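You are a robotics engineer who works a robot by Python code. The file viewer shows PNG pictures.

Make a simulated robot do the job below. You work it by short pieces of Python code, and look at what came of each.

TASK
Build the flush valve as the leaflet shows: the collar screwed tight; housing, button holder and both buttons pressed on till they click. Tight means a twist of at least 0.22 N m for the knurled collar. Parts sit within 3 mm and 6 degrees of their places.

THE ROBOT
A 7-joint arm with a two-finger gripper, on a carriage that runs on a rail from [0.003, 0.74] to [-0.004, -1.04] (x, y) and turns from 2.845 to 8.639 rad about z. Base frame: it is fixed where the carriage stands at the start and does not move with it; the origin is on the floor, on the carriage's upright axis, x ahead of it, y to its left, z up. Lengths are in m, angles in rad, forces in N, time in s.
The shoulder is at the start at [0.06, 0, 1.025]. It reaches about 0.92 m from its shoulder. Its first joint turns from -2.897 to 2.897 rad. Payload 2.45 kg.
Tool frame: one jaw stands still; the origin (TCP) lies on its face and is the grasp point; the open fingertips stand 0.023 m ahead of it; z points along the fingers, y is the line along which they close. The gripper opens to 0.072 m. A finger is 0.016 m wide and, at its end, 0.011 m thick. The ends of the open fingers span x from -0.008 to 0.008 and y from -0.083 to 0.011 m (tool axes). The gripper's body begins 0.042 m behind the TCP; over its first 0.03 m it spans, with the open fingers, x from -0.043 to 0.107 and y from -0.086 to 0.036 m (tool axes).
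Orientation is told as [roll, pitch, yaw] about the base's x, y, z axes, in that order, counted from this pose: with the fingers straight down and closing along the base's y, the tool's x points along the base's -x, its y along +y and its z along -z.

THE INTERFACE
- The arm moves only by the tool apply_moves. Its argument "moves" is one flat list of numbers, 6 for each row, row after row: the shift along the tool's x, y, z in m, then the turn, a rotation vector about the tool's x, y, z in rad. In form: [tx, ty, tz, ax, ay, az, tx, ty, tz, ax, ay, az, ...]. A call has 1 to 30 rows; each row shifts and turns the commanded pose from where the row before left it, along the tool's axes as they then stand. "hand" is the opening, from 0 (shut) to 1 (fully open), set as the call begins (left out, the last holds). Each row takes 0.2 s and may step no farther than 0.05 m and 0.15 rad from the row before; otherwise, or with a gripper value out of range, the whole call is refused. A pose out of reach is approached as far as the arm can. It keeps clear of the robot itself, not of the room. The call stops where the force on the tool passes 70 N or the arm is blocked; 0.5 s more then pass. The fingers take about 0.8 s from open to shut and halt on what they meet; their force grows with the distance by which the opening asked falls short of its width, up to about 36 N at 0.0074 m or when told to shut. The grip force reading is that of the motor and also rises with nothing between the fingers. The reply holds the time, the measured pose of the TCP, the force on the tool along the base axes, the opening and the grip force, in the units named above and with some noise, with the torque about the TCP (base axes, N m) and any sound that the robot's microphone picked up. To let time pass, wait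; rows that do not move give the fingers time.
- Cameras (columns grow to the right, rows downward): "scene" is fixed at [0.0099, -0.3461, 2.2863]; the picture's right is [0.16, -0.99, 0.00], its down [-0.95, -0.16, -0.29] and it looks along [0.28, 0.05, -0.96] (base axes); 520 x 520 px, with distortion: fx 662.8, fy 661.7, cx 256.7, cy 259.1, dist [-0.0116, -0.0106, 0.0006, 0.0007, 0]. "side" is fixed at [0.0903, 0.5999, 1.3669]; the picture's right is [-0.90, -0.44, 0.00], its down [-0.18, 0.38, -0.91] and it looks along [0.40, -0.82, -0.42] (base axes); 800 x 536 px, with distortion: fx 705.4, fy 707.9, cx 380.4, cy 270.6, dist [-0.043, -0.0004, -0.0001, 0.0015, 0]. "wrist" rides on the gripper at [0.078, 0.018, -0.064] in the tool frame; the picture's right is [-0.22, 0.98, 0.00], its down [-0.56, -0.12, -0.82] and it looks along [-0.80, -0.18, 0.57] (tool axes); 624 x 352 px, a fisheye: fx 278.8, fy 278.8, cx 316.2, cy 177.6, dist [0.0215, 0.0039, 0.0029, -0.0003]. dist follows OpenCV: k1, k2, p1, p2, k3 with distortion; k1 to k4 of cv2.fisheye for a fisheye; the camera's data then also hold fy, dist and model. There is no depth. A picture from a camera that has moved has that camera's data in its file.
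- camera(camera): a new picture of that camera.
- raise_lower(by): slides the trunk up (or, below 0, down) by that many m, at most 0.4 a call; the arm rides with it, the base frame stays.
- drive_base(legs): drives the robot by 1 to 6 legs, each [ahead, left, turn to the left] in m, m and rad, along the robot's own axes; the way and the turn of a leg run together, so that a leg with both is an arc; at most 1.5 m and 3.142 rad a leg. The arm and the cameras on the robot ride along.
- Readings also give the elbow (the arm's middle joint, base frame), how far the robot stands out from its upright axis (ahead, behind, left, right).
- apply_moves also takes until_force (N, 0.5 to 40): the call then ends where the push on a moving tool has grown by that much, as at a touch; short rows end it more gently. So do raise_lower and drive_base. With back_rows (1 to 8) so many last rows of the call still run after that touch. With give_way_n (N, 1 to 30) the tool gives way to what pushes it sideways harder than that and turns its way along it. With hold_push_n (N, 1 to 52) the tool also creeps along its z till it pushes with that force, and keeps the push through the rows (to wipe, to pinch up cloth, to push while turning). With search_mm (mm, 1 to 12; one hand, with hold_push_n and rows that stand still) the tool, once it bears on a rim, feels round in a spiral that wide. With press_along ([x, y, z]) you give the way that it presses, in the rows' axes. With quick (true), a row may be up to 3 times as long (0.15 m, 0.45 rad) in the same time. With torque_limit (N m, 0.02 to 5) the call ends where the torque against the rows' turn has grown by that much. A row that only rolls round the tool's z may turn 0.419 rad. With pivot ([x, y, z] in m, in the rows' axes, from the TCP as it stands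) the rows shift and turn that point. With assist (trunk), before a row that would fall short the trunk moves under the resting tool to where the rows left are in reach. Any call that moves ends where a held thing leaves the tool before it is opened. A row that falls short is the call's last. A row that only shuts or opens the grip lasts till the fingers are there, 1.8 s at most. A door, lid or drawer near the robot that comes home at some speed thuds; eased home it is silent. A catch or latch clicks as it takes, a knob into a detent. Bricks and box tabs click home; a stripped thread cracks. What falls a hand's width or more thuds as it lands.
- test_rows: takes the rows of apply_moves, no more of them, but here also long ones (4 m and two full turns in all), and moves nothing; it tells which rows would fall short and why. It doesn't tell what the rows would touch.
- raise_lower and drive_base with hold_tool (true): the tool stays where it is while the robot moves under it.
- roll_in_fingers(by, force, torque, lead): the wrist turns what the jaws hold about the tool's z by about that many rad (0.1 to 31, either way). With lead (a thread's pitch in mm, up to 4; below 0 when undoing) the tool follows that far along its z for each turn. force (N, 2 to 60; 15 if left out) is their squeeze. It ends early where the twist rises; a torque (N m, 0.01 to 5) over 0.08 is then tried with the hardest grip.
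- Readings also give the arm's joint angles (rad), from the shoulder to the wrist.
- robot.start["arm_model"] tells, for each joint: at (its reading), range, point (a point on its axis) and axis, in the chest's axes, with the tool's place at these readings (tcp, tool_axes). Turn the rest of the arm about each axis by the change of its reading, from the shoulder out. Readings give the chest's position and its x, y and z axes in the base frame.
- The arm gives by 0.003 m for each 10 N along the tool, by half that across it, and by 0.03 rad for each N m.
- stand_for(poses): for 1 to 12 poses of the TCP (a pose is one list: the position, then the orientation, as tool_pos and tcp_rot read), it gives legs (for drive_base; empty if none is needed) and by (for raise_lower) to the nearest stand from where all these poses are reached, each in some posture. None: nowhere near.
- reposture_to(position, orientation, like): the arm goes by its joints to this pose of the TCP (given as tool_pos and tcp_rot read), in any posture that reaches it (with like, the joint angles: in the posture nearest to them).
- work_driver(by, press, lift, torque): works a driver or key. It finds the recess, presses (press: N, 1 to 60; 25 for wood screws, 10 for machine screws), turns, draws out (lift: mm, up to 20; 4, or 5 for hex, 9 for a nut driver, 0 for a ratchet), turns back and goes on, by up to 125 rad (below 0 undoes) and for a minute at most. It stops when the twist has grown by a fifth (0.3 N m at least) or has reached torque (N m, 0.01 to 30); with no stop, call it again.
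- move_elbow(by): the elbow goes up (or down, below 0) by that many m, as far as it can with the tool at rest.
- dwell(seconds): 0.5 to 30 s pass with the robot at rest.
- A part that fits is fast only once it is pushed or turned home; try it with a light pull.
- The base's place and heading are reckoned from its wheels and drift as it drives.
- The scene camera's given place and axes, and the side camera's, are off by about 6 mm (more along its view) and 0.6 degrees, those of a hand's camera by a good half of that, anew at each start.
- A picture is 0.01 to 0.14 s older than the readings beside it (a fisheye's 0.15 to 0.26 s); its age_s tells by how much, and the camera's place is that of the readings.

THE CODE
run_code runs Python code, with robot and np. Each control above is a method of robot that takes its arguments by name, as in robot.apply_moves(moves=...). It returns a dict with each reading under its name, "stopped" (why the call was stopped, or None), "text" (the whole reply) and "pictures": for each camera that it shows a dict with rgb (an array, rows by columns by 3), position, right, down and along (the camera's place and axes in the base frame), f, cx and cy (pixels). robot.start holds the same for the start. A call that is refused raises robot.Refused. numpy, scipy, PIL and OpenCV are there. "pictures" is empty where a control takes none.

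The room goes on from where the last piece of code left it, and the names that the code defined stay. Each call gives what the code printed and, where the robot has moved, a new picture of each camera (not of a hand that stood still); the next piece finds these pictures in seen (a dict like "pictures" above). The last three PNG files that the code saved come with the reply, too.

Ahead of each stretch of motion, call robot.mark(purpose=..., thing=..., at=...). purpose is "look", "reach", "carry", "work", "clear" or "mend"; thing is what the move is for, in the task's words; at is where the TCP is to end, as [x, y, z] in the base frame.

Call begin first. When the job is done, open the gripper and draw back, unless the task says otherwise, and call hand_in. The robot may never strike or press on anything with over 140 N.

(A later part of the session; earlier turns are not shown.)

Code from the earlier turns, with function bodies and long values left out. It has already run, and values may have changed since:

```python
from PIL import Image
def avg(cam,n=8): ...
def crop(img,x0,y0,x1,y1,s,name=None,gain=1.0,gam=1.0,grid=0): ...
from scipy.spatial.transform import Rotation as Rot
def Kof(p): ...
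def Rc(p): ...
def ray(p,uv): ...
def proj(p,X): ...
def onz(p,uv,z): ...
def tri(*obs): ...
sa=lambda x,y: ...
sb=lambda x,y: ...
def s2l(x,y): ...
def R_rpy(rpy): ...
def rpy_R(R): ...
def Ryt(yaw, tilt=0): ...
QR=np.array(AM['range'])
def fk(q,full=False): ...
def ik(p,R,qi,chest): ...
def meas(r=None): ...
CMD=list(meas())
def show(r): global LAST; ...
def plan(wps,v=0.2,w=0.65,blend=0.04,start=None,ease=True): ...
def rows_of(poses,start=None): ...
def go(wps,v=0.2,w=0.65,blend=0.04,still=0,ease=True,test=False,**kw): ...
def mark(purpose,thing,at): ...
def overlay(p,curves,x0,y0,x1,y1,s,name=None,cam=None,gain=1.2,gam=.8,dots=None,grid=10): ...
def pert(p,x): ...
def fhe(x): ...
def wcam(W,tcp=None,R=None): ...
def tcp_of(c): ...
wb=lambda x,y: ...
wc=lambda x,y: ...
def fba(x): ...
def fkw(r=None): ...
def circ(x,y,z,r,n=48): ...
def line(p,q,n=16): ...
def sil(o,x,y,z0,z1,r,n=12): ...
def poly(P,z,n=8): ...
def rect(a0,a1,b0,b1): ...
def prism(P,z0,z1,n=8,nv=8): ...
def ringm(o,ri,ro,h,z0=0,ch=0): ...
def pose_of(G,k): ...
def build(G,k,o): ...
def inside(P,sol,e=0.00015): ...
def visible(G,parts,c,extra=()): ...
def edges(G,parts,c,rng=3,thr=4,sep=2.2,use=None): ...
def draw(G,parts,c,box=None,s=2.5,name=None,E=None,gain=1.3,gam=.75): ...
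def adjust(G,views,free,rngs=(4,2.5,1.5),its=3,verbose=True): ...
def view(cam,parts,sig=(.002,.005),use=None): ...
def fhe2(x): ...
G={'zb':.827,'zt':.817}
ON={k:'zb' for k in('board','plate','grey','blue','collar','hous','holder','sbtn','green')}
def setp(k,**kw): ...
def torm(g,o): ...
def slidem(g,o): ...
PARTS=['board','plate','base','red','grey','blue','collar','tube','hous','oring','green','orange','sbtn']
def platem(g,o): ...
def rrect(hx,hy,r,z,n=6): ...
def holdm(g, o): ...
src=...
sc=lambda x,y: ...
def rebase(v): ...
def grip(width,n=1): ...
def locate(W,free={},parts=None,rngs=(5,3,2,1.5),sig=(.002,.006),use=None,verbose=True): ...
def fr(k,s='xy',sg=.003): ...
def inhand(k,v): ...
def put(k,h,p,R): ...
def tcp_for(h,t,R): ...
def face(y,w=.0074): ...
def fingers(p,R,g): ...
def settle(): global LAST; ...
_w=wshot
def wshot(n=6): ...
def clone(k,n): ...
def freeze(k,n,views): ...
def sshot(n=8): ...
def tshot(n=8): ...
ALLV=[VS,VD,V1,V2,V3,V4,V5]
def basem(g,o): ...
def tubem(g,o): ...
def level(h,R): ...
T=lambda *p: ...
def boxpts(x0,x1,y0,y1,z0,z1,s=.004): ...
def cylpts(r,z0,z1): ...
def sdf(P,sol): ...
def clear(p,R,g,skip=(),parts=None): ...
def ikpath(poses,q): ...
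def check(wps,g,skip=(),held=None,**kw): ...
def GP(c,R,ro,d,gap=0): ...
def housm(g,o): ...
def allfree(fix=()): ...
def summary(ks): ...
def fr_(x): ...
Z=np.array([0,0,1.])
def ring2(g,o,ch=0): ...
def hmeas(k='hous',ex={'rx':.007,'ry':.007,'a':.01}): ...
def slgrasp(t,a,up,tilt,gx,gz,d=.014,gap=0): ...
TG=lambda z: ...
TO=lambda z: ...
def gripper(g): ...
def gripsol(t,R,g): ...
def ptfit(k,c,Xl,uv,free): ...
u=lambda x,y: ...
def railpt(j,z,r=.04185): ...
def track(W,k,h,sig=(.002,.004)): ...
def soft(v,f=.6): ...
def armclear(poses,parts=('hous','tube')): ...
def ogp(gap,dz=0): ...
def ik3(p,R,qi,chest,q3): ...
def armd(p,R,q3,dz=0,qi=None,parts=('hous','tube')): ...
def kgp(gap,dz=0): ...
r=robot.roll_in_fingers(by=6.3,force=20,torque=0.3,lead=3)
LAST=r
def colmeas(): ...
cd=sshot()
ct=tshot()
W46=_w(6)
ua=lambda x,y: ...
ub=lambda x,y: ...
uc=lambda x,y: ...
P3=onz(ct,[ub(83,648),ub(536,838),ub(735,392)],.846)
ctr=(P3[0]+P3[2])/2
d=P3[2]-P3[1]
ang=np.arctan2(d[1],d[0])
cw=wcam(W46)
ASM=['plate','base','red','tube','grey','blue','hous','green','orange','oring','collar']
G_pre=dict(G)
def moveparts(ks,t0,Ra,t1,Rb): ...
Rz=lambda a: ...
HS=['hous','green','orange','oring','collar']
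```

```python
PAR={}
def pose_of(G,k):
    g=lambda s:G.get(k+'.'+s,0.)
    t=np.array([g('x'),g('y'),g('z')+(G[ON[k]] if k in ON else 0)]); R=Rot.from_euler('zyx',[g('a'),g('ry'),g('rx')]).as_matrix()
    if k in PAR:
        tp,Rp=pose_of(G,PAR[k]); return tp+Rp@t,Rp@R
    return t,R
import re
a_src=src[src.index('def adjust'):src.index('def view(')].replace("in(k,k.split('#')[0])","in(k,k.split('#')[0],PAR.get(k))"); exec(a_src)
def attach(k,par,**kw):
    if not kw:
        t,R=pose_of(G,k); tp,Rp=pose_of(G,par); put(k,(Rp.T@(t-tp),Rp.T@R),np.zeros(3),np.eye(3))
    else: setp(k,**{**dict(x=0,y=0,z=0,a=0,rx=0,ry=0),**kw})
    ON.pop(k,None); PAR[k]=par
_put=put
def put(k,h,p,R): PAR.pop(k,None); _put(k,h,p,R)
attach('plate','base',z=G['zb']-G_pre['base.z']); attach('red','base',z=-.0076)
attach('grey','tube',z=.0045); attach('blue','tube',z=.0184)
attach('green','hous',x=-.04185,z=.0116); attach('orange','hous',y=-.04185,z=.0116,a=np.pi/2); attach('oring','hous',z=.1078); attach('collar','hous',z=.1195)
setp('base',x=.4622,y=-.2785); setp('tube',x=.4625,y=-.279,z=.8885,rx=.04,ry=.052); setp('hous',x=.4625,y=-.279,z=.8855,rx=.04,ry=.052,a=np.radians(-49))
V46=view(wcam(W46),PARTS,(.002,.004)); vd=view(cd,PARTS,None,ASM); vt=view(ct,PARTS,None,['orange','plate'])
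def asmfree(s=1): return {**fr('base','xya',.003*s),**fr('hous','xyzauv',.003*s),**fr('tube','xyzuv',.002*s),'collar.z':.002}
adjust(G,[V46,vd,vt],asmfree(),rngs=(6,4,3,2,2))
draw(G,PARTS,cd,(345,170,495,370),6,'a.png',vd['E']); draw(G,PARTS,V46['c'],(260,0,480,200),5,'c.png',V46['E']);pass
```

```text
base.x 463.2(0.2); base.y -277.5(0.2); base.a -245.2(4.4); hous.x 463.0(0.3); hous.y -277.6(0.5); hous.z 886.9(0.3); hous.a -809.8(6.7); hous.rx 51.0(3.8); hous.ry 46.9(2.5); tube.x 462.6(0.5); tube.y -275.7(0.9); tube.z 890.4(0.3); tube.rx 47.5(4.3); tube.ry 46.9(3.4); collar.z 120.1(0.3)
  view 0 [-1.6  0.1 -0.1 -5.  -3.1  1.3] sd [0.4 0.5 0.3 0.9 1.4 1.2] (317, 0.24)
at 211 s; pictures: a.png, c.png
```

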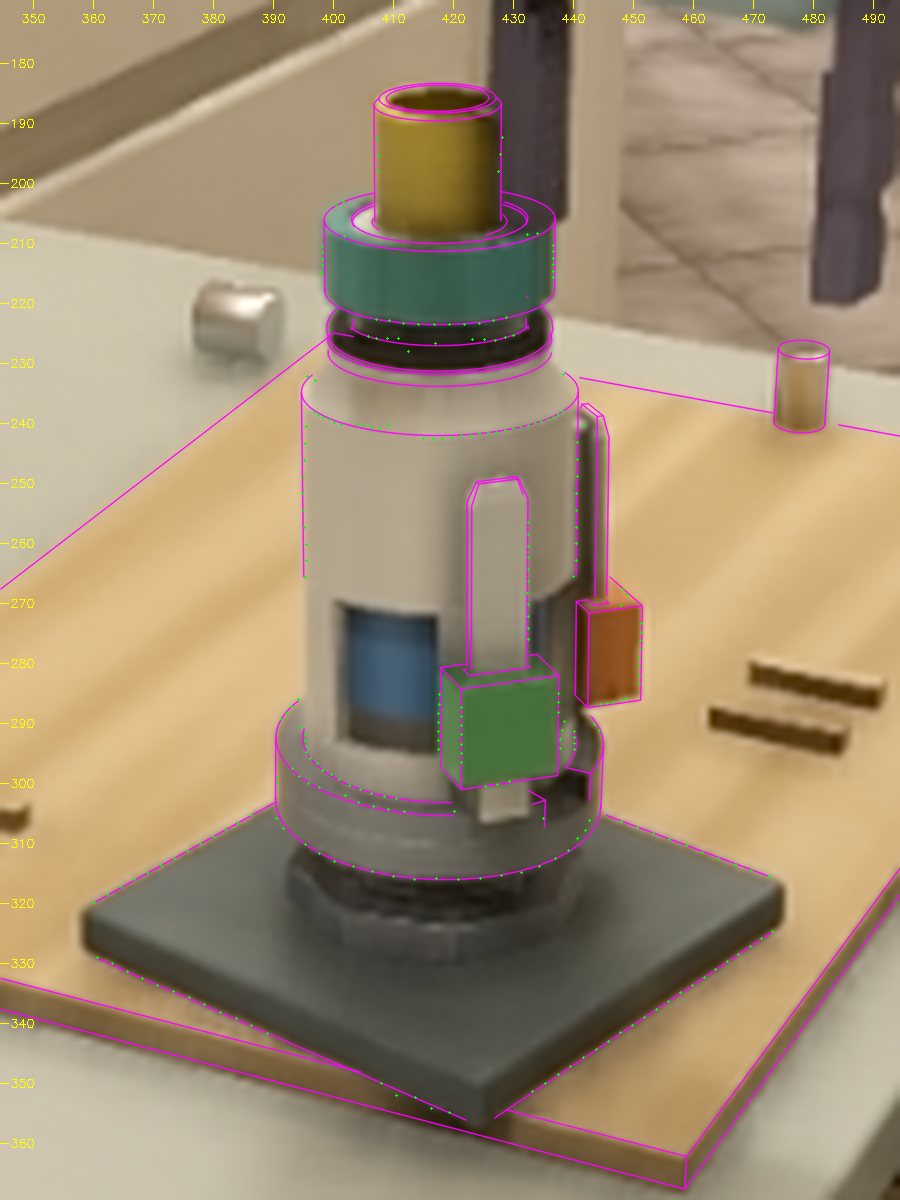

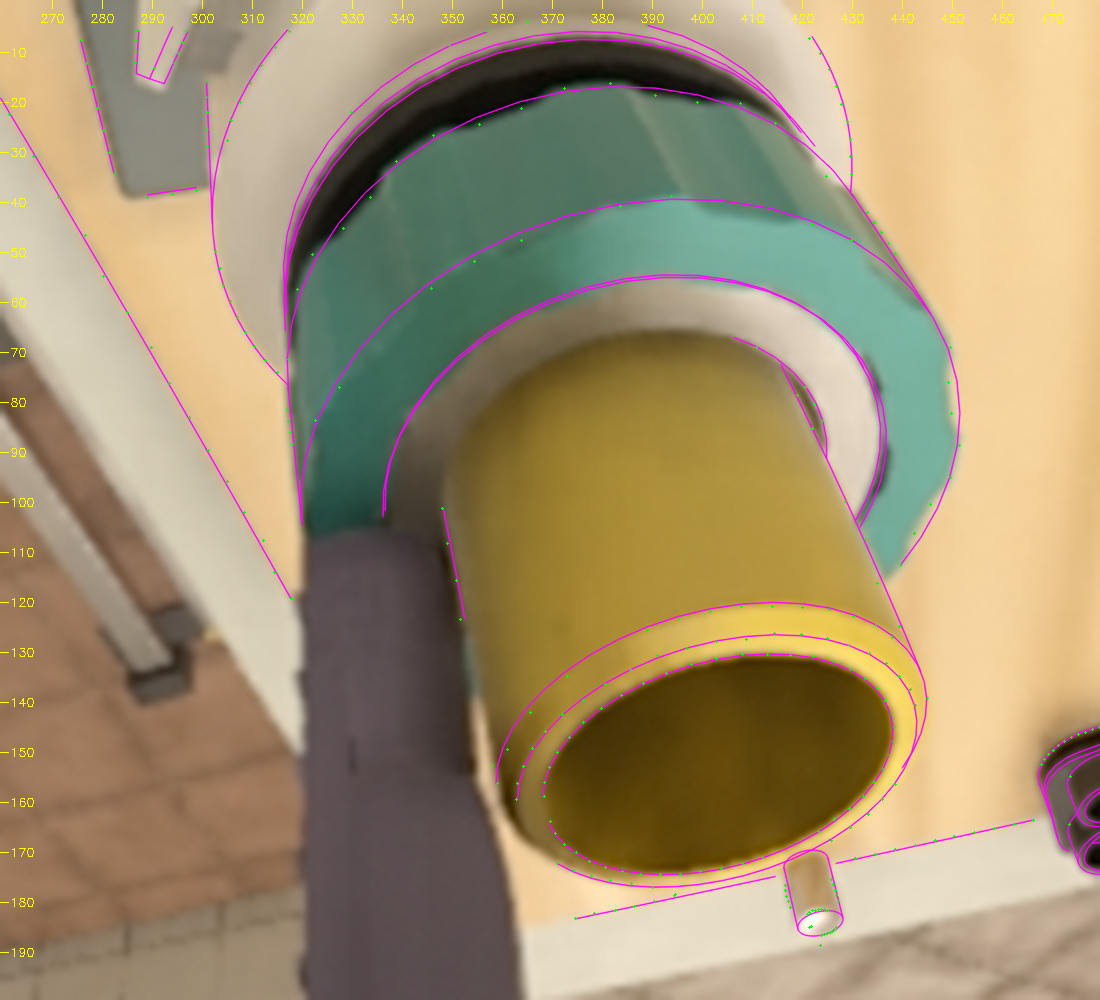

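```python
import inspect
Wn=_w(6); Dn=sshot(); Sn=tshot()
crop(Wn['rgbf'],0,0,624,352,2,'w.png',gain=1.2,gam=.8)
u=proj(Dn,np.array([[.463,-.2776,.97]]))[0]; print(u)
crop(Dn['rgbf'],int(u[0])-90,int(u[1])-130,int(u[0])+90,int(u[1])+130,4,'d.png',gain=1.2,gam=.8)
crop(Dn['rgbf'],0,0,800,536,1.5,'d2.png',gain=1.2,gam=.8)
print(LAST['text'])
```

```text
[419.0901 243.5583]
time_s: 210.6
tool_pos: [0.4413, -0.2856, 1.0485]
tcp_rot: [-0.008, -0.009, -1.741]
wrist_force: [-0.2, -0.5, 1.5]
mean force: [-0.25, -0.39, 1.87]
moment: [-0.01, -0.02, -0.01]
finger_gap: 0.072
grasp_force: 0.1
joint angles: [-1.187, 0.51, -1.319, 2.084, 0.257, 1.187, 0.972]
elbow: [0.171, -0.1778, 1.3779]
trunk travel left (down, up): [-0.511, 0.079]
robot x, y, heading: [0.0003, -0.3564, -0.01]
stands out: [0.508, 0.228, 1.304, 0.897]
chest position: [-0.0029, -0.3529, 1.0289]
chest axes: [[1.0, -0.0062, 0.0001], [0.0062, 1.0, 0.0], [-0.0001, 0.0, 1.0]]
at 211 s; pictures: w.png, d.png, d2.png
```

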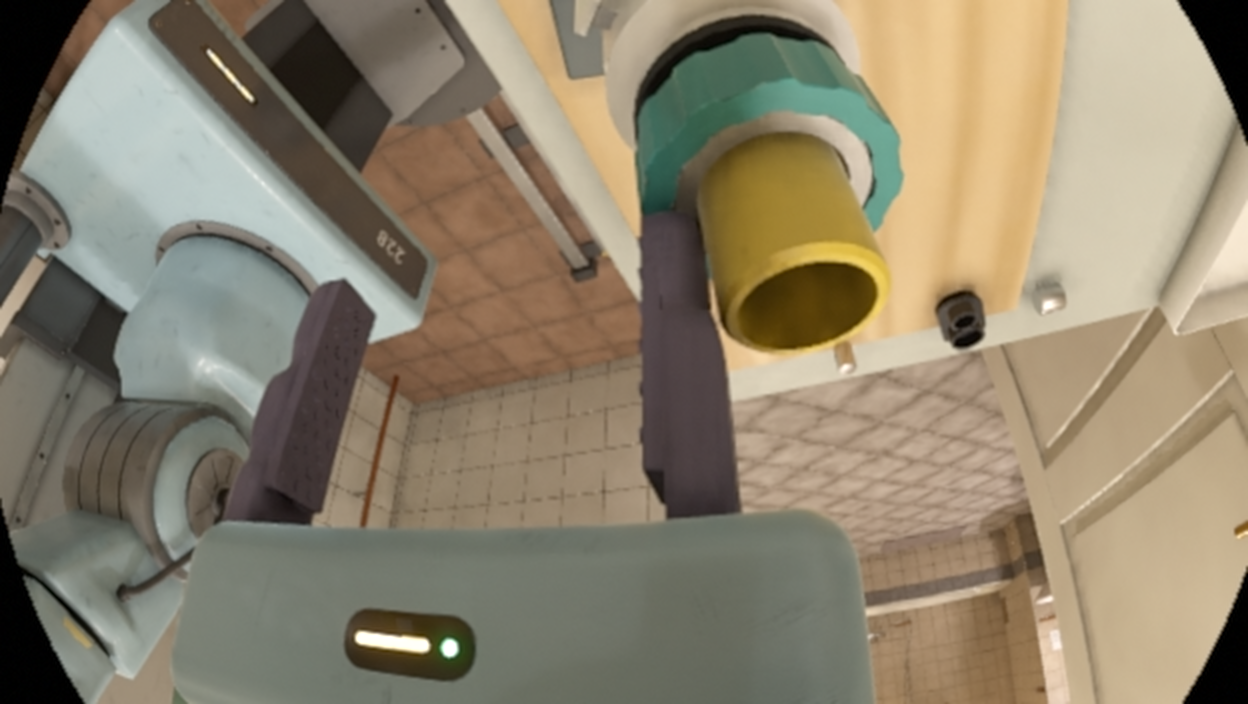

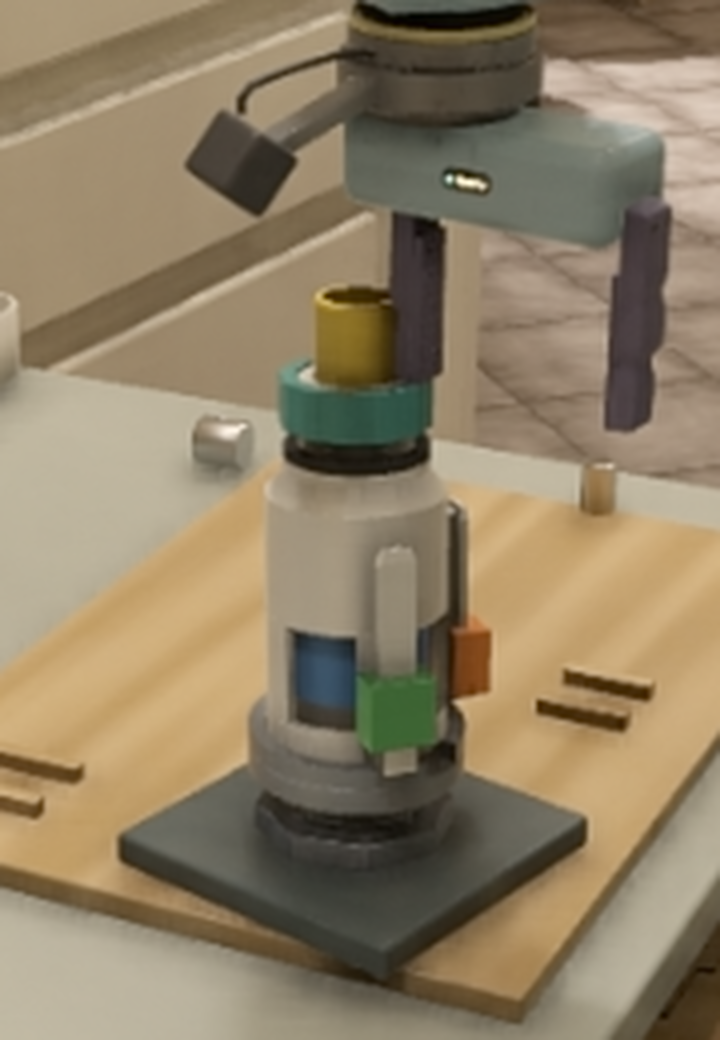

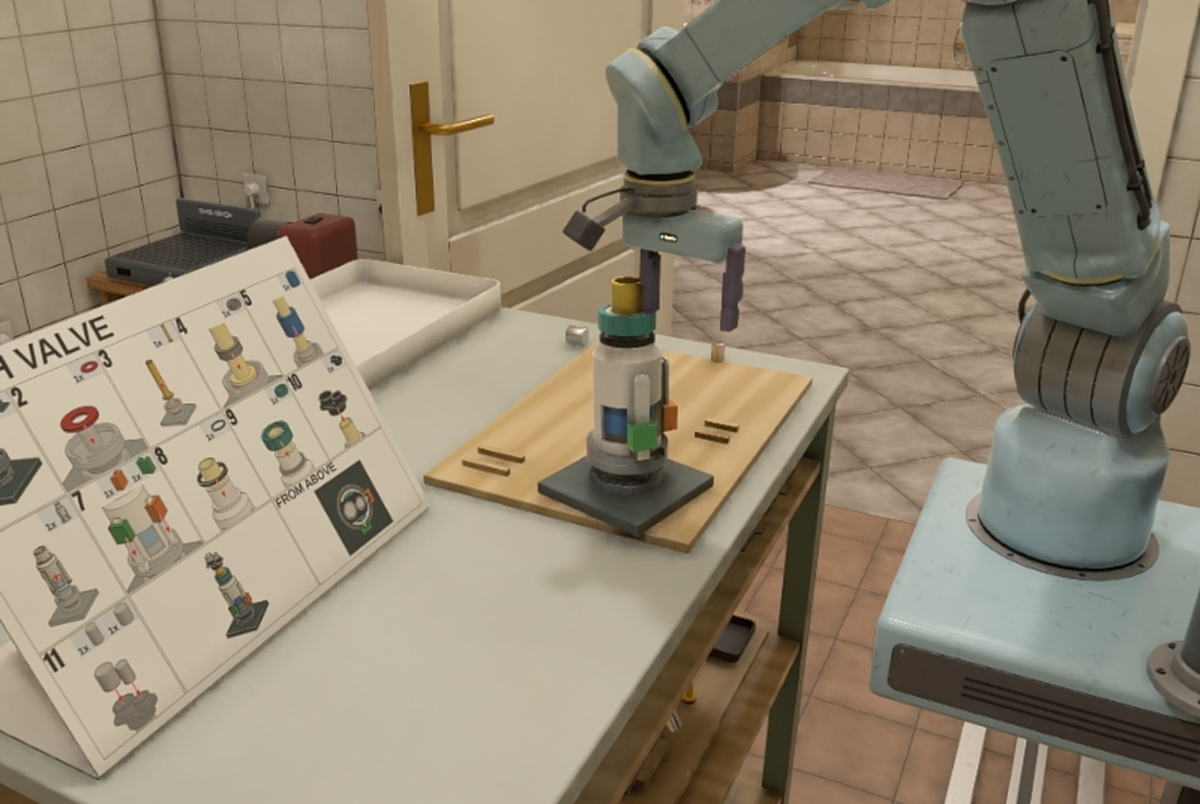

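```python
print(QR.round(2).tolist())
tc,Rcn=pose_of(G,'collar'); ax=Rcn[:,2]; print(tc,ax)
Ra=Rot.align_vectors([ax],[[0,0,1.]])[0].as_matrix()@Ryt(-50,0)
# collar centre sits 0.036 from fixed jaw while descending past the tube, TCP 0.0195+0.007 above collar bottom at grasp
pg=tc+ax*(0.0035+0.023)+Ra@[0,0.0276+0.004,0]
pa=pg+ax*0.052
p1=CMD[0]+[-0.002,0,0.038]
print(p1,pa,pg)
wps=[(p1,None),(pa+[0,0,.002],Ra)]
check(wps,0.072,v=.1,blend=.005)
go(wps,v=.1,blend=.005,test=True)
for p,R in plan(wps,v=.1,blend=.005): print(p.round(4),clear(p,R,.072)[:2])
```

```text
[[-2.86, 2.86], [-1.47, 2.06], [-2.57, 2.57], [0.03, 2.57], [-2.86, 2.86], [-2.86, 2.86], [-3.0, 3.0]]
[ 0.4687 -0.2837  1.0068] [ 0.0469 -0.0509  0.9976]
[ 0.4394 -0.2858  1.0864] [ 0.4966 -0.2673  1.085 ] [ 0.4941 -0.2647  1.0331]
[('tube', (-0.9, 'fix', 0)), ('collar', (4.0, 'fix', 0)), ('hous', (5.0, 'fix', 0))]
11 every row is in reach
[ 0.4411 -0.2858  1.0532] [(-0.9, 'tube', 'fix'), (4.0, 'collar', 'fix')]
[ 0.4404 -0.2858  1.0675] [(2.6, 'tube', 'fix'), (18.3, 'collar', 'fix')]
[ 0.4401 -0.2856  1.0851] [(8.1, 'tube', 'fix'), (35.9, 'collar', 'fix')]
[ 0.4476 -0.2831  1.0865] [(7.8, 'tube', 'fix'), (37.4, 'collar', 'fix')]
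[ 0.4558 -0.2805  1.0866] [(8.0, 'tube', 'fix'), (37.8, 'collar', 'fix')]
[ 0.4639 -0.2779  1.0867] [(8.2, 'tube', 'fix'), (38.2, 'collar', 'fix')]
[ 0.4721 -0.2752  1.0867] [(8.6, 'tube', 'fix'), (38.5, 'collar', 'fix')]
[ 0.4803 -0.2726  1.0868] [(9.1, 'tube', 'fix'), (38.9, 'collar', 'fix')]
[ 0.4884 -0.27    1.0869] [(12.6, 'tube', 'fix'), (39.3, 'collar', 'fix')]
[ 0.4945 -0.268   1.087 ] [(17.5, 'tube', 'fix'), (39.7, 'collar', 'fix')]
[ 0.4966 -0.2673  1.087 ] [(19.0, 'tube', 'fix'), (39.9, 'collar', 'fix')]
at 211 s; pictures: scene, wrist, side
```

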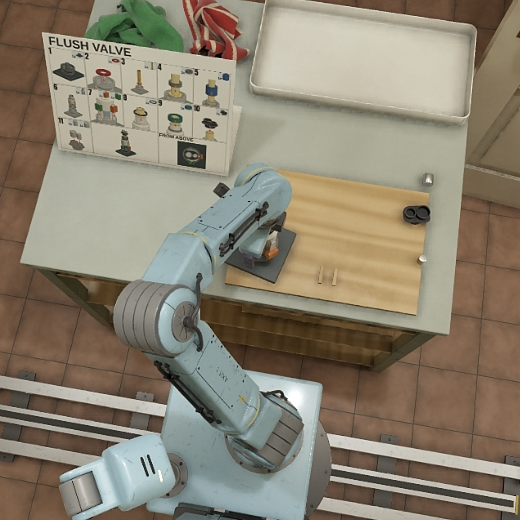

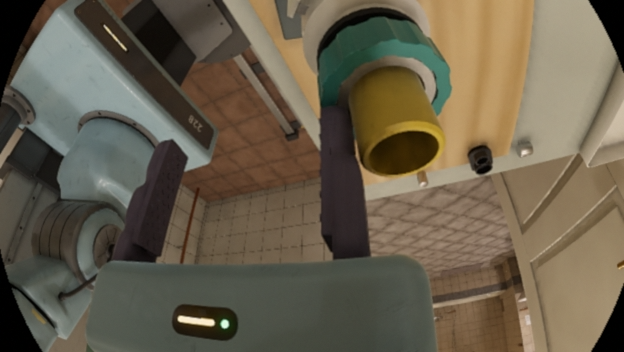

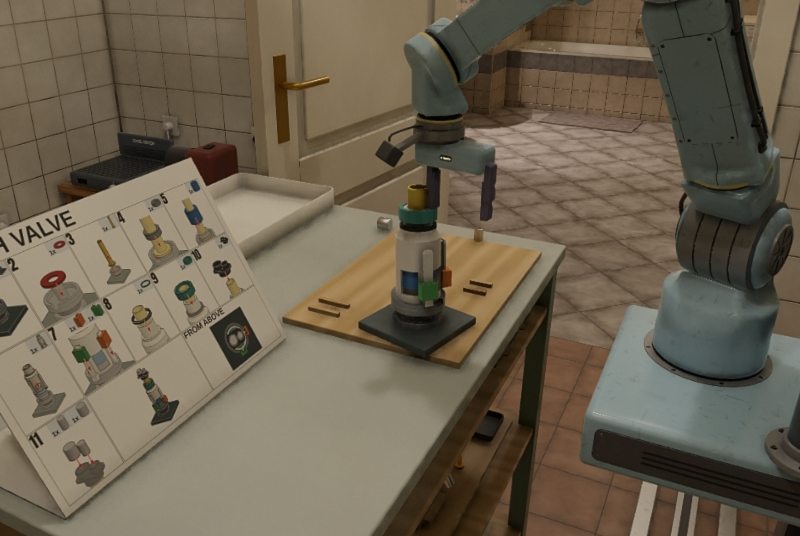

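```python
mark('mend','housing',pa)
wps=[(CMD[0]+[-0.002,0,0.005],None),(CMD[0]+[-0.004,0,0.040],None),(pa+[0,0,.002],Ra)]
go(wps,v=.1,blend=.005)
W40=wshot(); D40=sshot()
V40=view(wcam(W40),PARTS,(.002,.006),None); VD40=view(D40,PARTS,(.0002,.0003),None)
adjust(G,[V40,VD40],asmfree(),rngs=(6,4,2.5,1.5))
summary(['base','hous','tube']); print(G['collar.z'])
p,R=tcp_of(V40['c']); print('vis-cmd',(p-CMD[0])*1e3,np.degrees(Rot.from_matrix(R@CMD[1].T).as_rotvec()))
draw(G,PARTS,V40['c'],(150,0,520,260),3,'w.png')
draw(G,PARTS,VD40['c'],(330,120,510,380),4,'d.png')
```

```text
tool_pos: [0.4952, -0.2655, 1.0874] | tcp_rot: [-0.002, 0.074, -0.869] | wrist_force: [-0.1, -0.3, 0.1] | moment: [0.01, 0.0, -0.03] | finger_gap: 0.072 | grasp_force: 0.1 | joint angles: [-0.88, 0.435, -0.942, 1.817, 0.058, 1.361, 0.251] | joints allow a turn about the tool's z of: [4.363, -3.665] | chest position: [-0.0029, -0.3528, 1.0289]
   meas-cmd mm [-1.4  1.8  0.4] deg [0.26 0.13 0.21]
base.x 463.0(0.2); base.y -278.2(0.3); base.a -249.5(5.6); hous.x 462.9(0.3); hous.y -277.6(0.7); hous.z 887.5(0.3); hous.a -805.8(6.5); hous.rx 47.8(4.1); hous.ry 45.1(2.9); tube.x 462.0(1.1); tube.y -275.8(1.3); tube.z 892.3(0.5); tube.rx 42.6(6.9); tube.ry 45.7(6.9); collar.z 120.4(0.3)
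  view 0 [-0.5 -0.3 -0.1 -2.4 -3.3 -1.6] sd [0.5 0.6 0.4 1.1 1.4 1.4] (327, 0.2)
  view 1 [-0.  -0.   0.1 -0.3  0.  -0. ] sd [0.2 0.2 0.2 0.2 0.3 0.2] (443, 0.13)
base x=463.0 y=-278.2 z=890.3 ro=40.9 ri=34.2 d=7.6 rp=12.0 hp=23.2 rt=8.9 hb=17.6 nw=9.4 a=-249.5 rx=-0.0 ry=0.0
hous x=462.9 y=-277.6 a=-805.8 ro=33.5 h1=94.8 rs=27.0 h2=107.8 rn=20.8 ri=16.1 h=137.2 xr=41.5 wr=7.0 hr=85.1 tr=3.1 ht=5.0 cw=2.0 ct=0.8 xk=46.0 wk=6.1 hk=11.6 rx=47.8 ry=45.1 z=887.5
tube x=462.0 y=-275.8 ri=12.1 ro=15.0 rf=25.8 hf=4.5 h=164.7 ch=1.5 rx=42.6 ry=45.7 z=892.3 a=-246.5
0.12042685939855156
vis-cmd [-1.7111  1.4533  0.7382] [ 0.2406 -0.0353  0.1155]
at 214 s; pictures: scene, wrist, side, w.png, d.png
```

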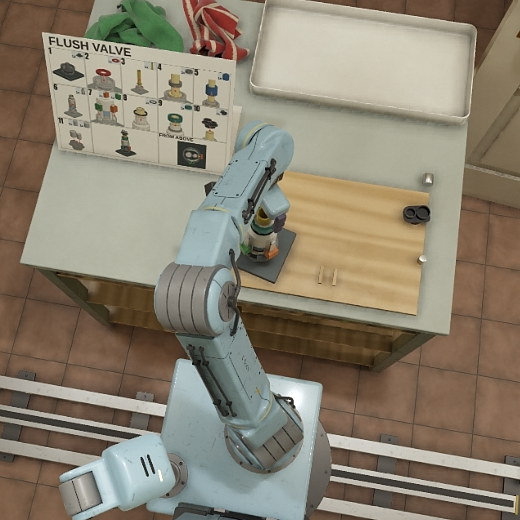

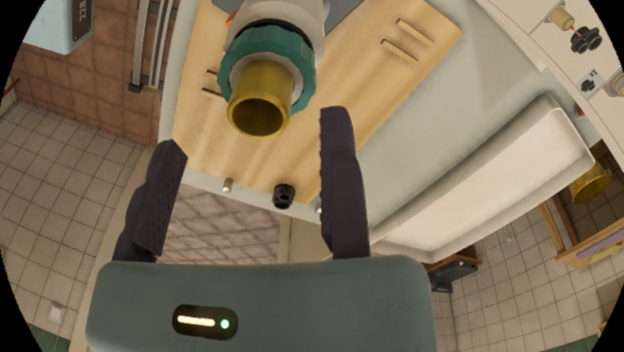

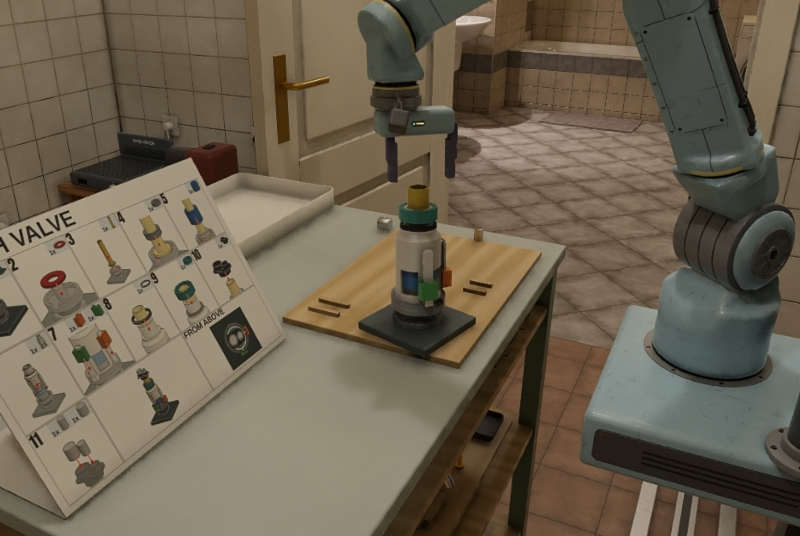

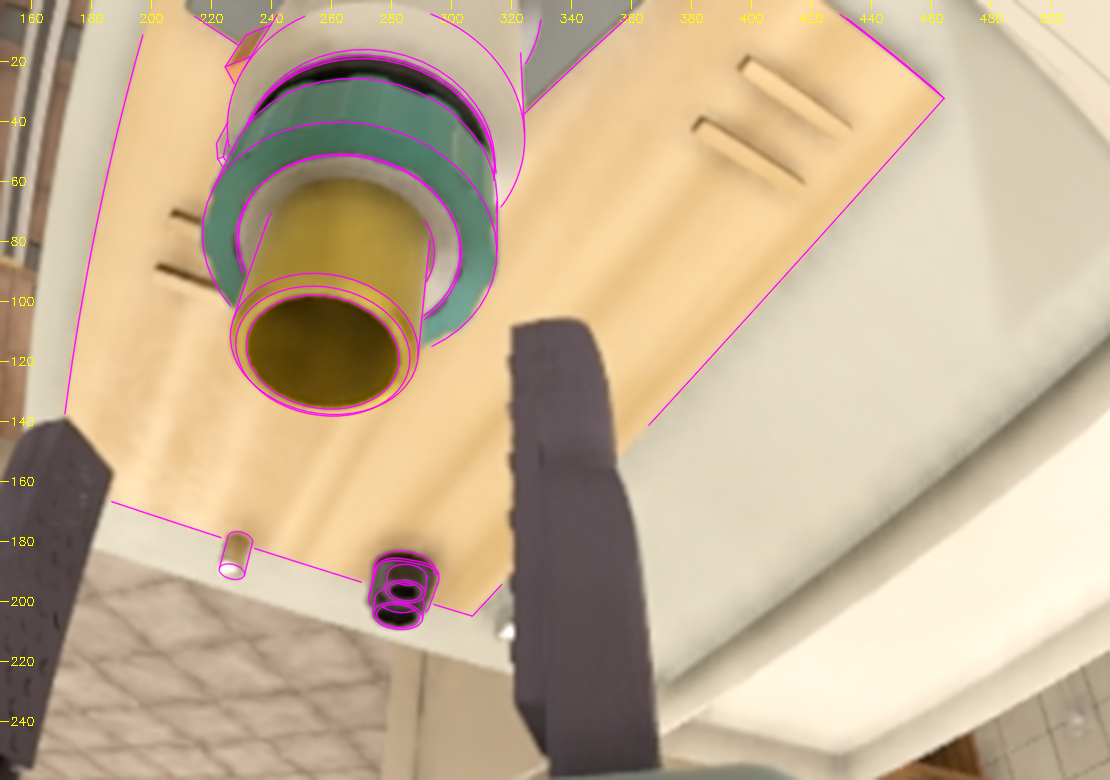

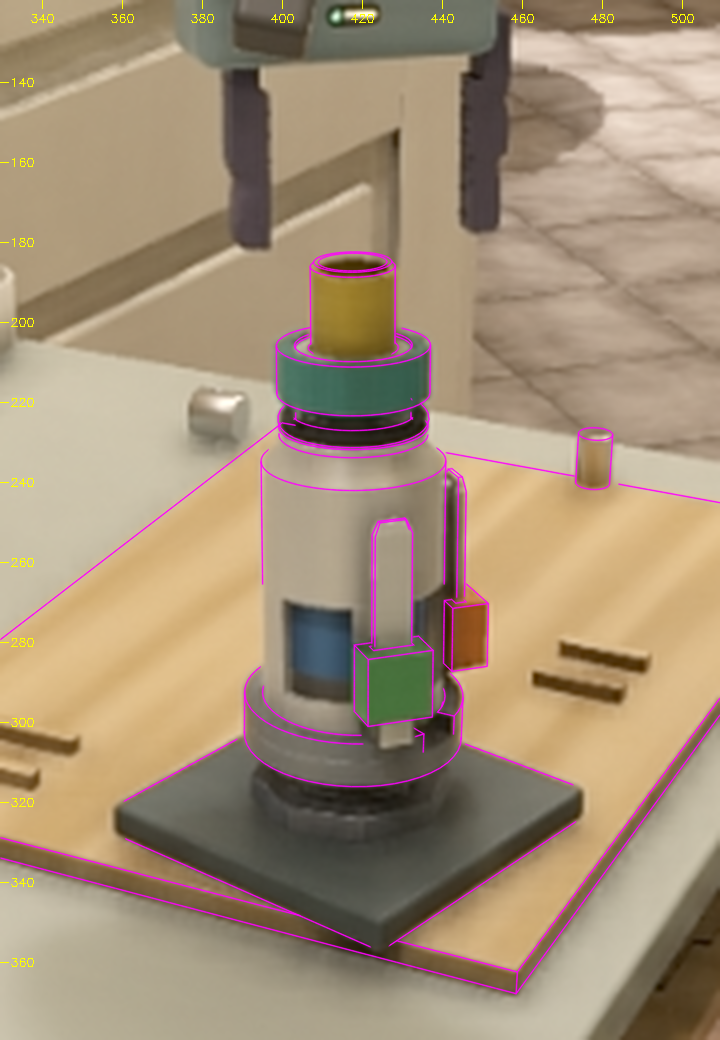

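```python
soft(V40,.7)
tc,Rcn=pose_of(G,'collar'); ax=Rcn[:,2]
Ra=Rot.align_vectors([ax],[[0,0,1.]])[0].as_matrix()@Ryt(-50,0)
pg=tc+ax*(0.0035+0.023)+Ra@[0,0.0276+0.0008,0]
mark('mend','housing',pg)
go([(pg+ax*.012+Ra@[0,.002,0],Ra),(pg,Ra)],v=.06,blend=.004)
W41=wshot(); D41=sshot()
V41=view(wcam(W41),PARTS,(.002,.006),None); VD41=view(D41,PARTS,(.0002,.0003),None)
adjust(G,[V41,VD41],asmfree(.5),rngs=(4,2.5,1.5))
h=inhand('collar',V41)
p,R=tcp_of(V41['c']); print('vis-cmd',(p-CMD[0])*1e3,np.degrees(Rot.from_matrix(R@CMD[1].T).as_rotvec()))
draw(G,PARTS,V41['c'],(100,0,470,300),3,'w.png')
```

```text
vis-cmd [-1.7  1.5  0.7] [ 0.24 -0.04  0.12]
tool_pos: [0.4918, -0.2661, 1.0349] | tcp_rot: [-0.005, 0.069, -0.873] | wrist_force: [-0.6, -0.5, 0.5] | moment: [-0.01, -0.01, 0.02] | finger_gap: 0.072 | grasp_force: 0.0 | joint angles: [-0.867, 0.501, -0.923, 1.918, 0.194, 1.201, 0.227] | joints allow a turn about the tool's z of: [4.363, -4.363] | chest position: [-0.0029, -0.3529, 1.0292]
   meas-cmd mm [0.5 0.3 0.9] deg [ 0.11  0.18 -0.01]
base.x 463.1(0.2); base.y -278.2(0.3); base.a -249.3(4.3); hous.x 463.0(0.2); hous.y -277.1(0.5); hous.z 887.5(0.3); hous.a -796.5(4.4); hous.rx 54.1(3.3); hous.ry 44.9(2.2); tube.x 462.6(0.7); tube.y -275.7(0.8); tube.z 891.9(0.3); tube.rx 45.4(5.3); tube.ry 41.5(4.9); collar.z 120.3(0.2)
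  view 0 [-1.2 -0.7 -0.6 -2.9 -3.7 -0.1] sd [0.4 0.5 0.3 1.3 1.2 1.6] (270, 0.25)
  view 1 [-0.  -0.1  0.1 -0.3 -0.  -0. ] sd [0.2 0.2 0.2 0.2 0.3 0.2] (430, 0.12)
in hand [ -0.03 -27.83  27.62] axis [-0.0059 -0.0043 -1.    ] xdir [-0.997   0.0777  0.0056]
vis-cmd [-0.3864 -0.5854  1.0185] [-0.0604 -0.0386 -0.0134]
at 216 s; pictures: scene, wrist, side, w.png
```

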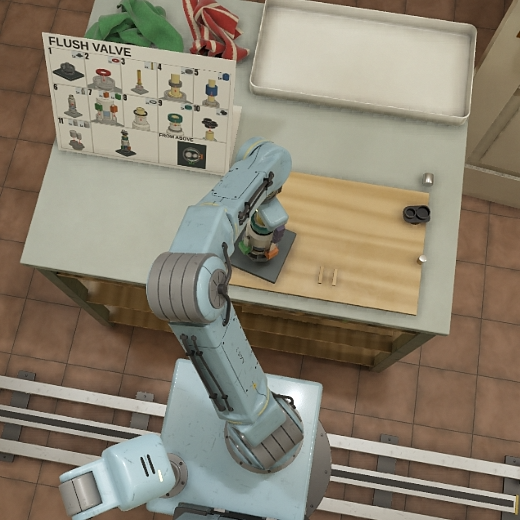

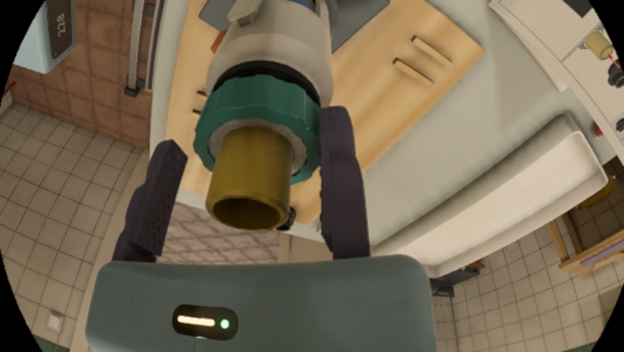

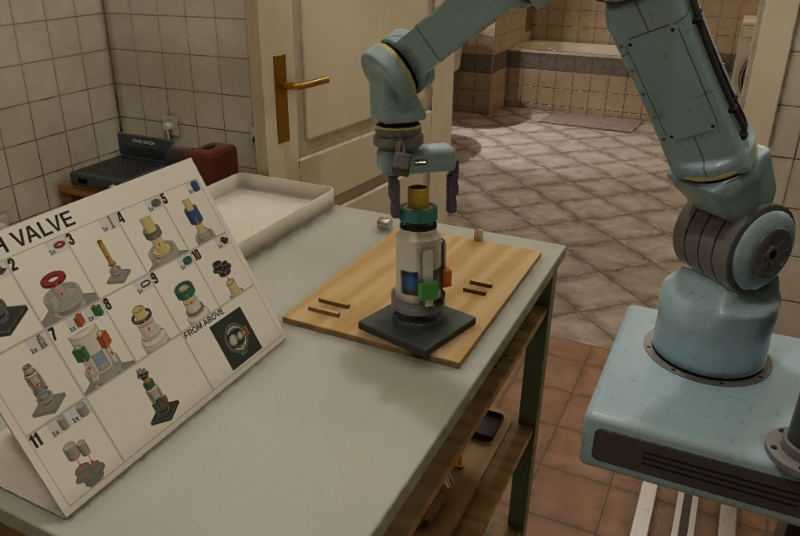

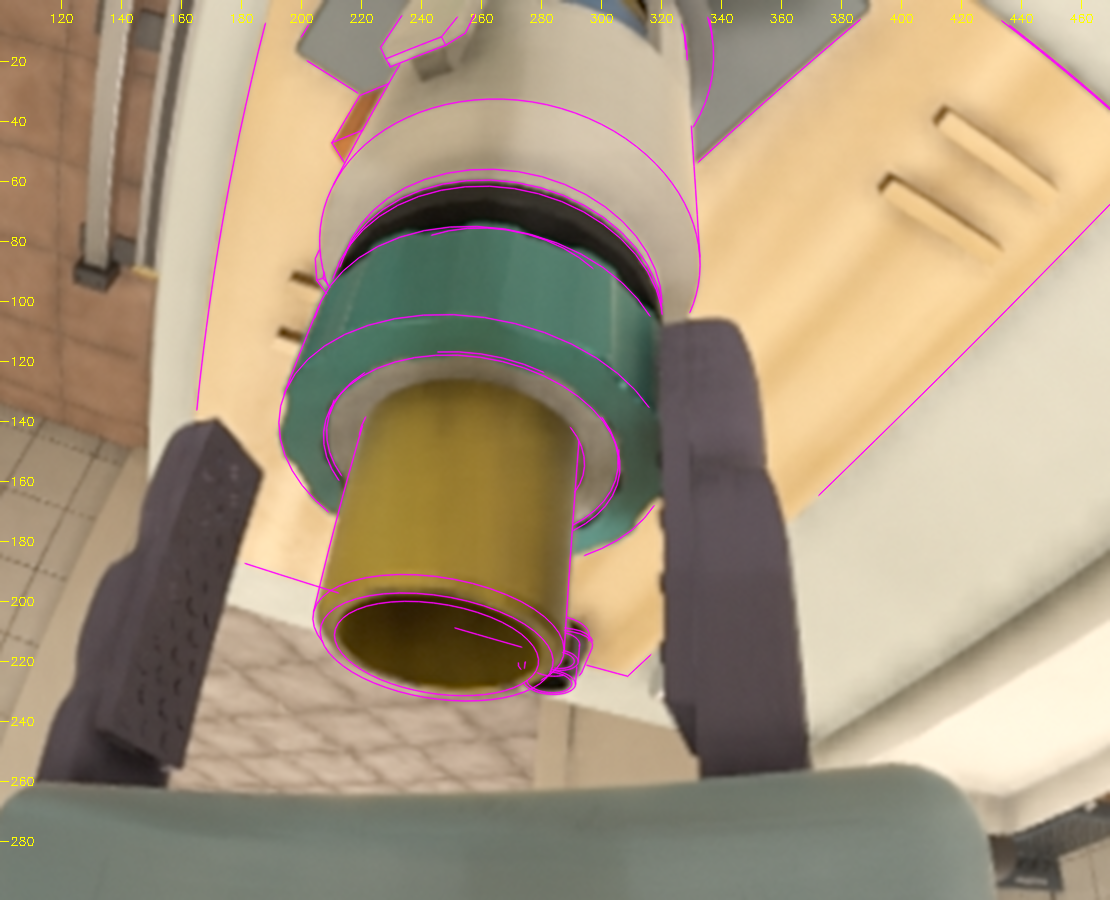

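```python
hh=inhand('hous',V41)
soft(V41,.7)
Rl=level(hh,CMD[1]); BX,BY=G['base.x'],G['base.y']+.0003
pl=tcp_for(hh,[BX,BY,0.8915],Rl)
mark('mend','housing',pl)
grip(0.0495)
go([(pl,Rl)],v=.012,w=.1,still=2)
W42=wshot(); D42=sshot()
put('hous',hh,*CMD); setp('tube',x=BX,y=BY,z=.8885,rx=0,ry=0)
V42=view(wcam(W42),PARTS,(.002,.006),None); VD42=view(D42,PARTS,(.0002,.0003),None)
adjust(G,[V42,VD42],asmfree(1),rngs=(6,4,2.5,1.5))
hh=inhand('hous',V42)
p,R=tcp_of(V42['c']); print('vis-cmd',(p-CMD[0])*1e3,np.degrees(Rot.from_matrix(R@CMD[1].T).as_rotvec()))
draw(G,PARTS,V42['c'],(100,0,470,300),3,'w.png')
draw(G,PARTS,VD42['c'],(330,120,510,380),4,'d.png')
```

```text
in hand [  0.69 -27.31 147.92] axis [-0.0059 -0.0043 -1.    ] xdir [-0.997   0.0777  0.0056]
vis-cmd [-0.4 -0.6  1. ] [-0.06 -0.04 -0.01]
tool_pos: [0.4921, -0.2662, 1.0352] | tcp_rot: [-0.007, 0.069, -0.872] | wrist_force: [-0.8, 0.2, -0.3] | mean force: [-0.33, -0.09, 0.16] | moment: [-0.02, 0.01, 0.03] | finger_gap: 0.0538 | grasp_force: 17.2 | joint angles: [-0.866, 0.503, -0.923, 1.916, 0.192, 1.203, 0.227] | joints allow a turn about the tool's z of: [4.363, -4.363] | chest position: [-0.0029, -0.3528, 1.0292]
   meas-cmd mm [1.1 0.6 0.5] deg [0.07 0.29 0.07]
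tool_pos: [0.4856, -0.2594, 1.0383] | tcp_rot: [-0.006, -0.004, -0.871] | wrist_force: [-0.3, -0.7, -0.3] | mean force: [-0.41, 0.11, -1.19] | moment: [0.02, -0.01, 0.03] | finger_gap: 0.0538 | grasp_force: 17.7 | joint angles: [-0.955, 0.483, -0.97, 1.95, 0.171, 1.129, 0.312] | joints allow a turn about the tool's z of: [4.363, -3.84] | chest position: [-0.0029, -0.3529, 1.0292]
   meas-cmd mm [ 1.2  0.4 -1. ] deg [0.02 0.15 0.11]
base.x 463.2(0.2); base.y -278.2(0.3); base.a -248.3(4.8); hous.x 463.8(0.2); hous.y -277.8(0.5); hous.z 891.0(0.3); hous.a -795.3(4.4); hous.rx -7.7(3.2); hous.ry 5.1(2.2); tube.x 462.9(1.1); tube.y -276.8(1.5); tube.z 889.6(0.4); tube.rx -7.2(7.3); tube.ry -1.9(7.0); collar.z 120.2(0.2)
  view 0 [-0.8  0.   0.4 -1.8 -2.7 -1.9] sd [0.4 0.5 0.3 1.5 1.4 1.5] (270, 0.22)
  view 1 [-0.  -0.1  0.1 -0.3 -0.  -0. ] sd [0.2 0.2 0.2 0.2 0.3 0.2] (433, 0.13)
in hand [  0.59 -27.1  148.02] axis [-0.0044  0.0038 -1.    ] xdir [-0.997   0.0775  0.0047]
vis-cmd [ 0.457   0.2436 -0.3917] [-0.0794 -0.009   0.0025]
at 220 s; pictures: scene, wrist, side, w.png, d.png
```

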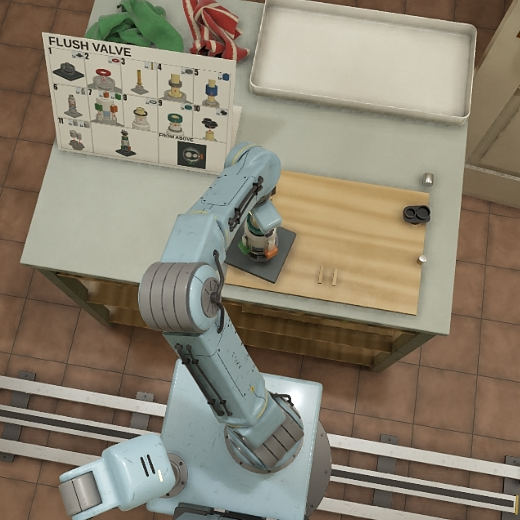

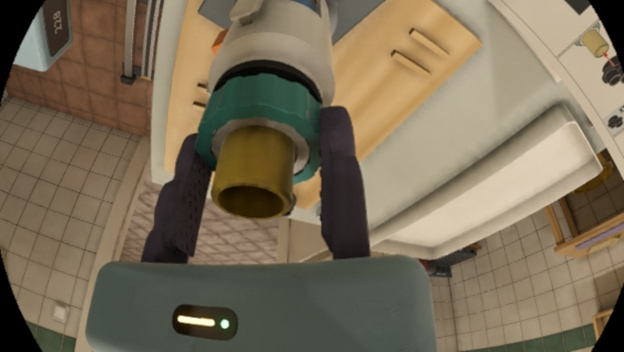

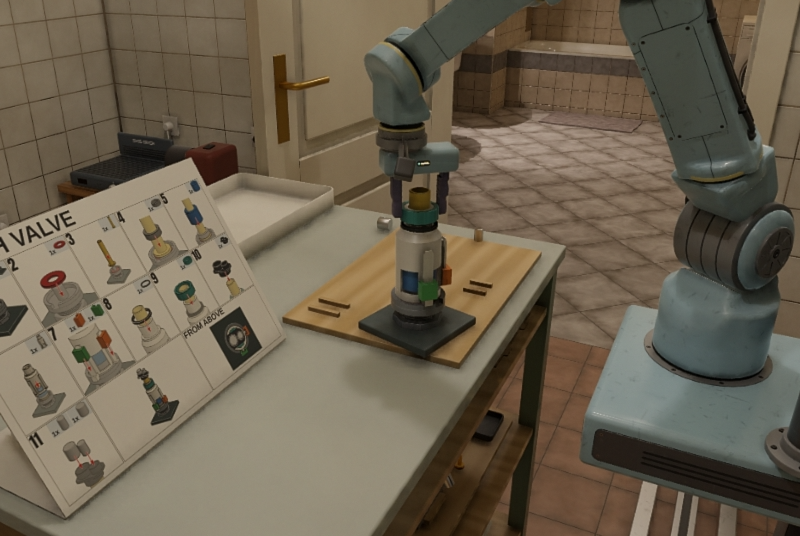

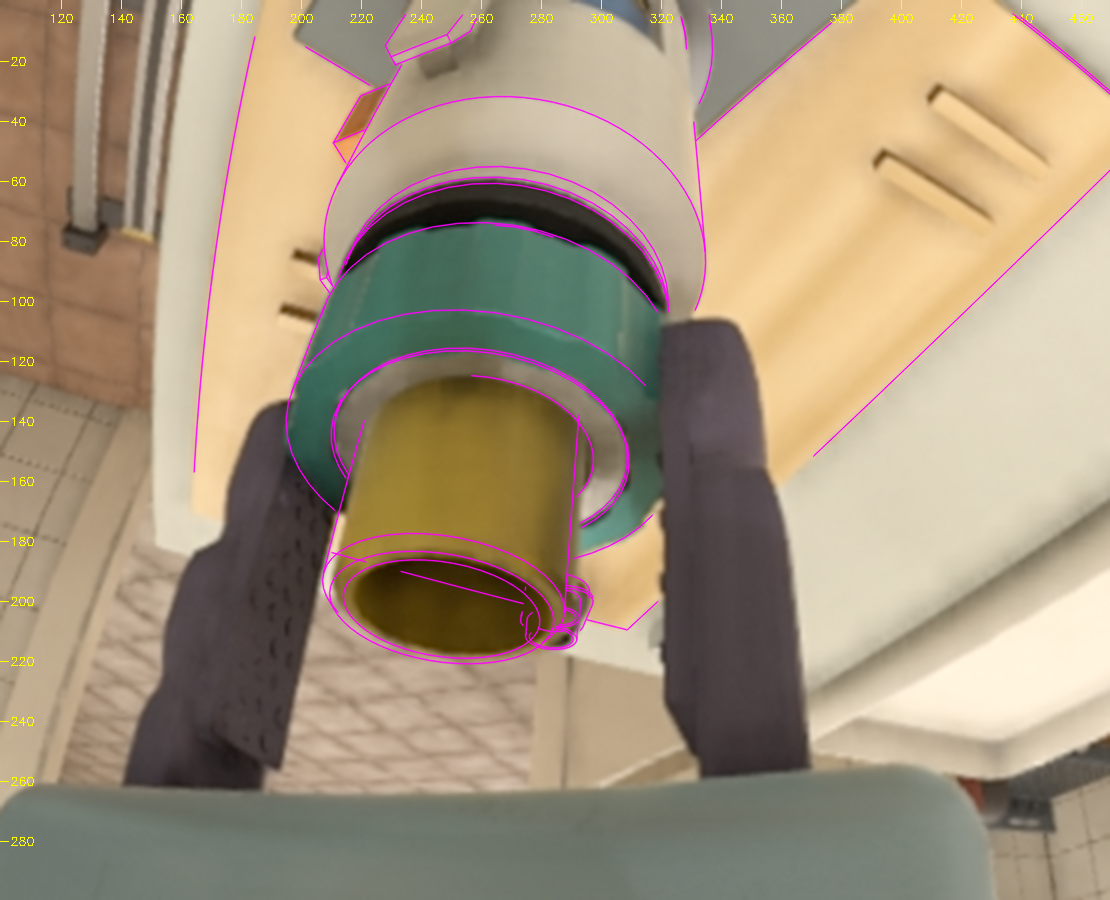

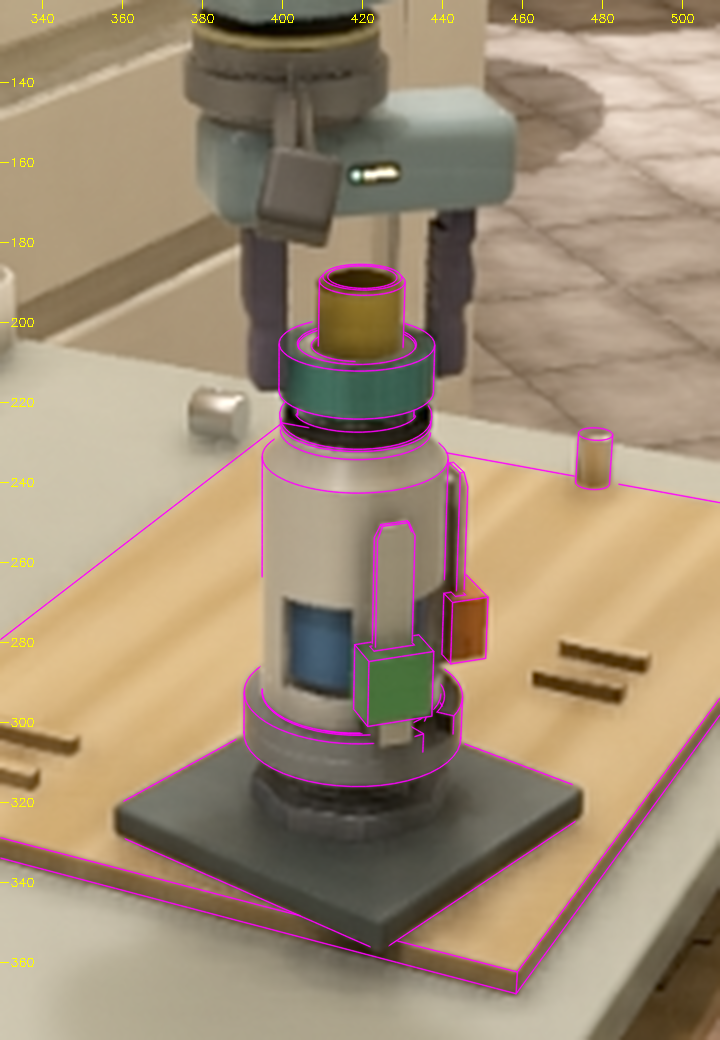

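```python
def arc(c0,c1,R0_,ang,h0,n=None):
    # TCP waypoints so the held point h0 (tool axes) moves c0->c1 while turning about the vertical
    n=n or max(2,int(np.ceil(abs(ang)/.05)))
    out=[]
    for s in np.linspace(0,1,n+1)[1:]:
        R=Rot.from_euler('z',ang*s).as_matrix()@R0_
        out.append((np.array(c0)*(1-s)+np.array(c1)*s-R@h0,R))
    return out
def look2(free=None,rngs=(6,4,2.5,1.5),k=None):
    W=wshot(); D=sshot()
    V=view(wcam(W),PARTS,(.002,.006),None); VDn=view(D,PARTS,(.0002,.0003),None)
    adjust(G,[V,VDn],asmfree(1) if free is None else free,rngs=rngs)
    p,R=tcp_of(V['c']); print('vis-cmd',((p-CMD[0])*1e3).round(1),np.degrees(Rot.from_matrix(R@CMD[1].T).as_rotvec()).round(2))
    return W,D,V,VDn
da=G['base.a']-G['hous.a']; print(da)
c0=CMD[0]+CMD[1]@hh[0]
wps=arc(c0+[0,0,.001],[BX,BY,.8922],CMD[1],da,hh[0])
mark('mend','housing',wps[-1][0])
go(wps,v=.05,w=.35,blend=.0001,still=2)
put('hous',hh,*CMD)
W43,D43,V43,VD43=look2()
h2=inhand('hous',V43)
draw(G,PARTS,V43['c'],(100,0,470,300),3,'w.png')
draw(G,PARTS,VD43['c'],(350,220,490,370),7,'d.png')
crop(D43['rgbf'],380,260,470,340,10,'d2.png',gain=1.4,gam=.75)
```

```text
0.547069510599351
tool_pos: [0.4728, -0.2512, 1.04] | tcp_rot: [-0.004, -0.008, -0.318] | wrist_force: [-0.7, 0.6, -0.4] | mean force: [-0.05, -0.09, -0.44] | moment: [0.04, -0.04, 0.0] | finger_gap: 0.0538 | grasp_force: 17.4 | joint angles: [-0.888, 0.394, -0.81, 1.986, 0.072, 1.054, -0.077] | joints allow a turn about the tool's z of: [4.887, -3.316] | chest position: [-0.0029, -0.3527, 1.0292]
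   meas-cmd mm [ 1.1  0.3 -0.1] deg [-0.02 -0.12  0.45]
base.x 463.4(0.3); base.y -278.3(0.3); base.a -246.0(5.2); hous.x 464.2(0.3); hous.y -277.4(0.5); hous.z 891.8(0.3); hous.a -242.8(3.9); hous.rx -4.1(2.6); hous.ry -2.2(2.6); tube.x 461.2(1.0); tube.y -276.3(1.1); tube.z 889.3(0.4); tube.rx -7.3(6.1); tube.ry 2.3(5.7); collar.z 120.2(0.2)
  view 0 [-0.5 -0.   0.   1.9 -1.7 -4.2] sd [0.4 0.5 0.3 1.  1.5 1.2] (324, 0.16)
  view 1 [-0.  -0.1  0.1 -0.3 -0.  -0. ] sd [0.2 0.2 0.2 0.2 0.3 0.2] (389, 0.13)
vis-cmd [ 0.4  0.1 -0.1] [ 0.09 -0.22  0.21]
in hand [  0.67 -26.88 148.24] axis [-0.0057  0.0016 -1.    ] xdir [-0.9968  0.0794  0.0058]
at 223 s; pictures: scene, wrist, side, w.png, d.png, d2.png
```

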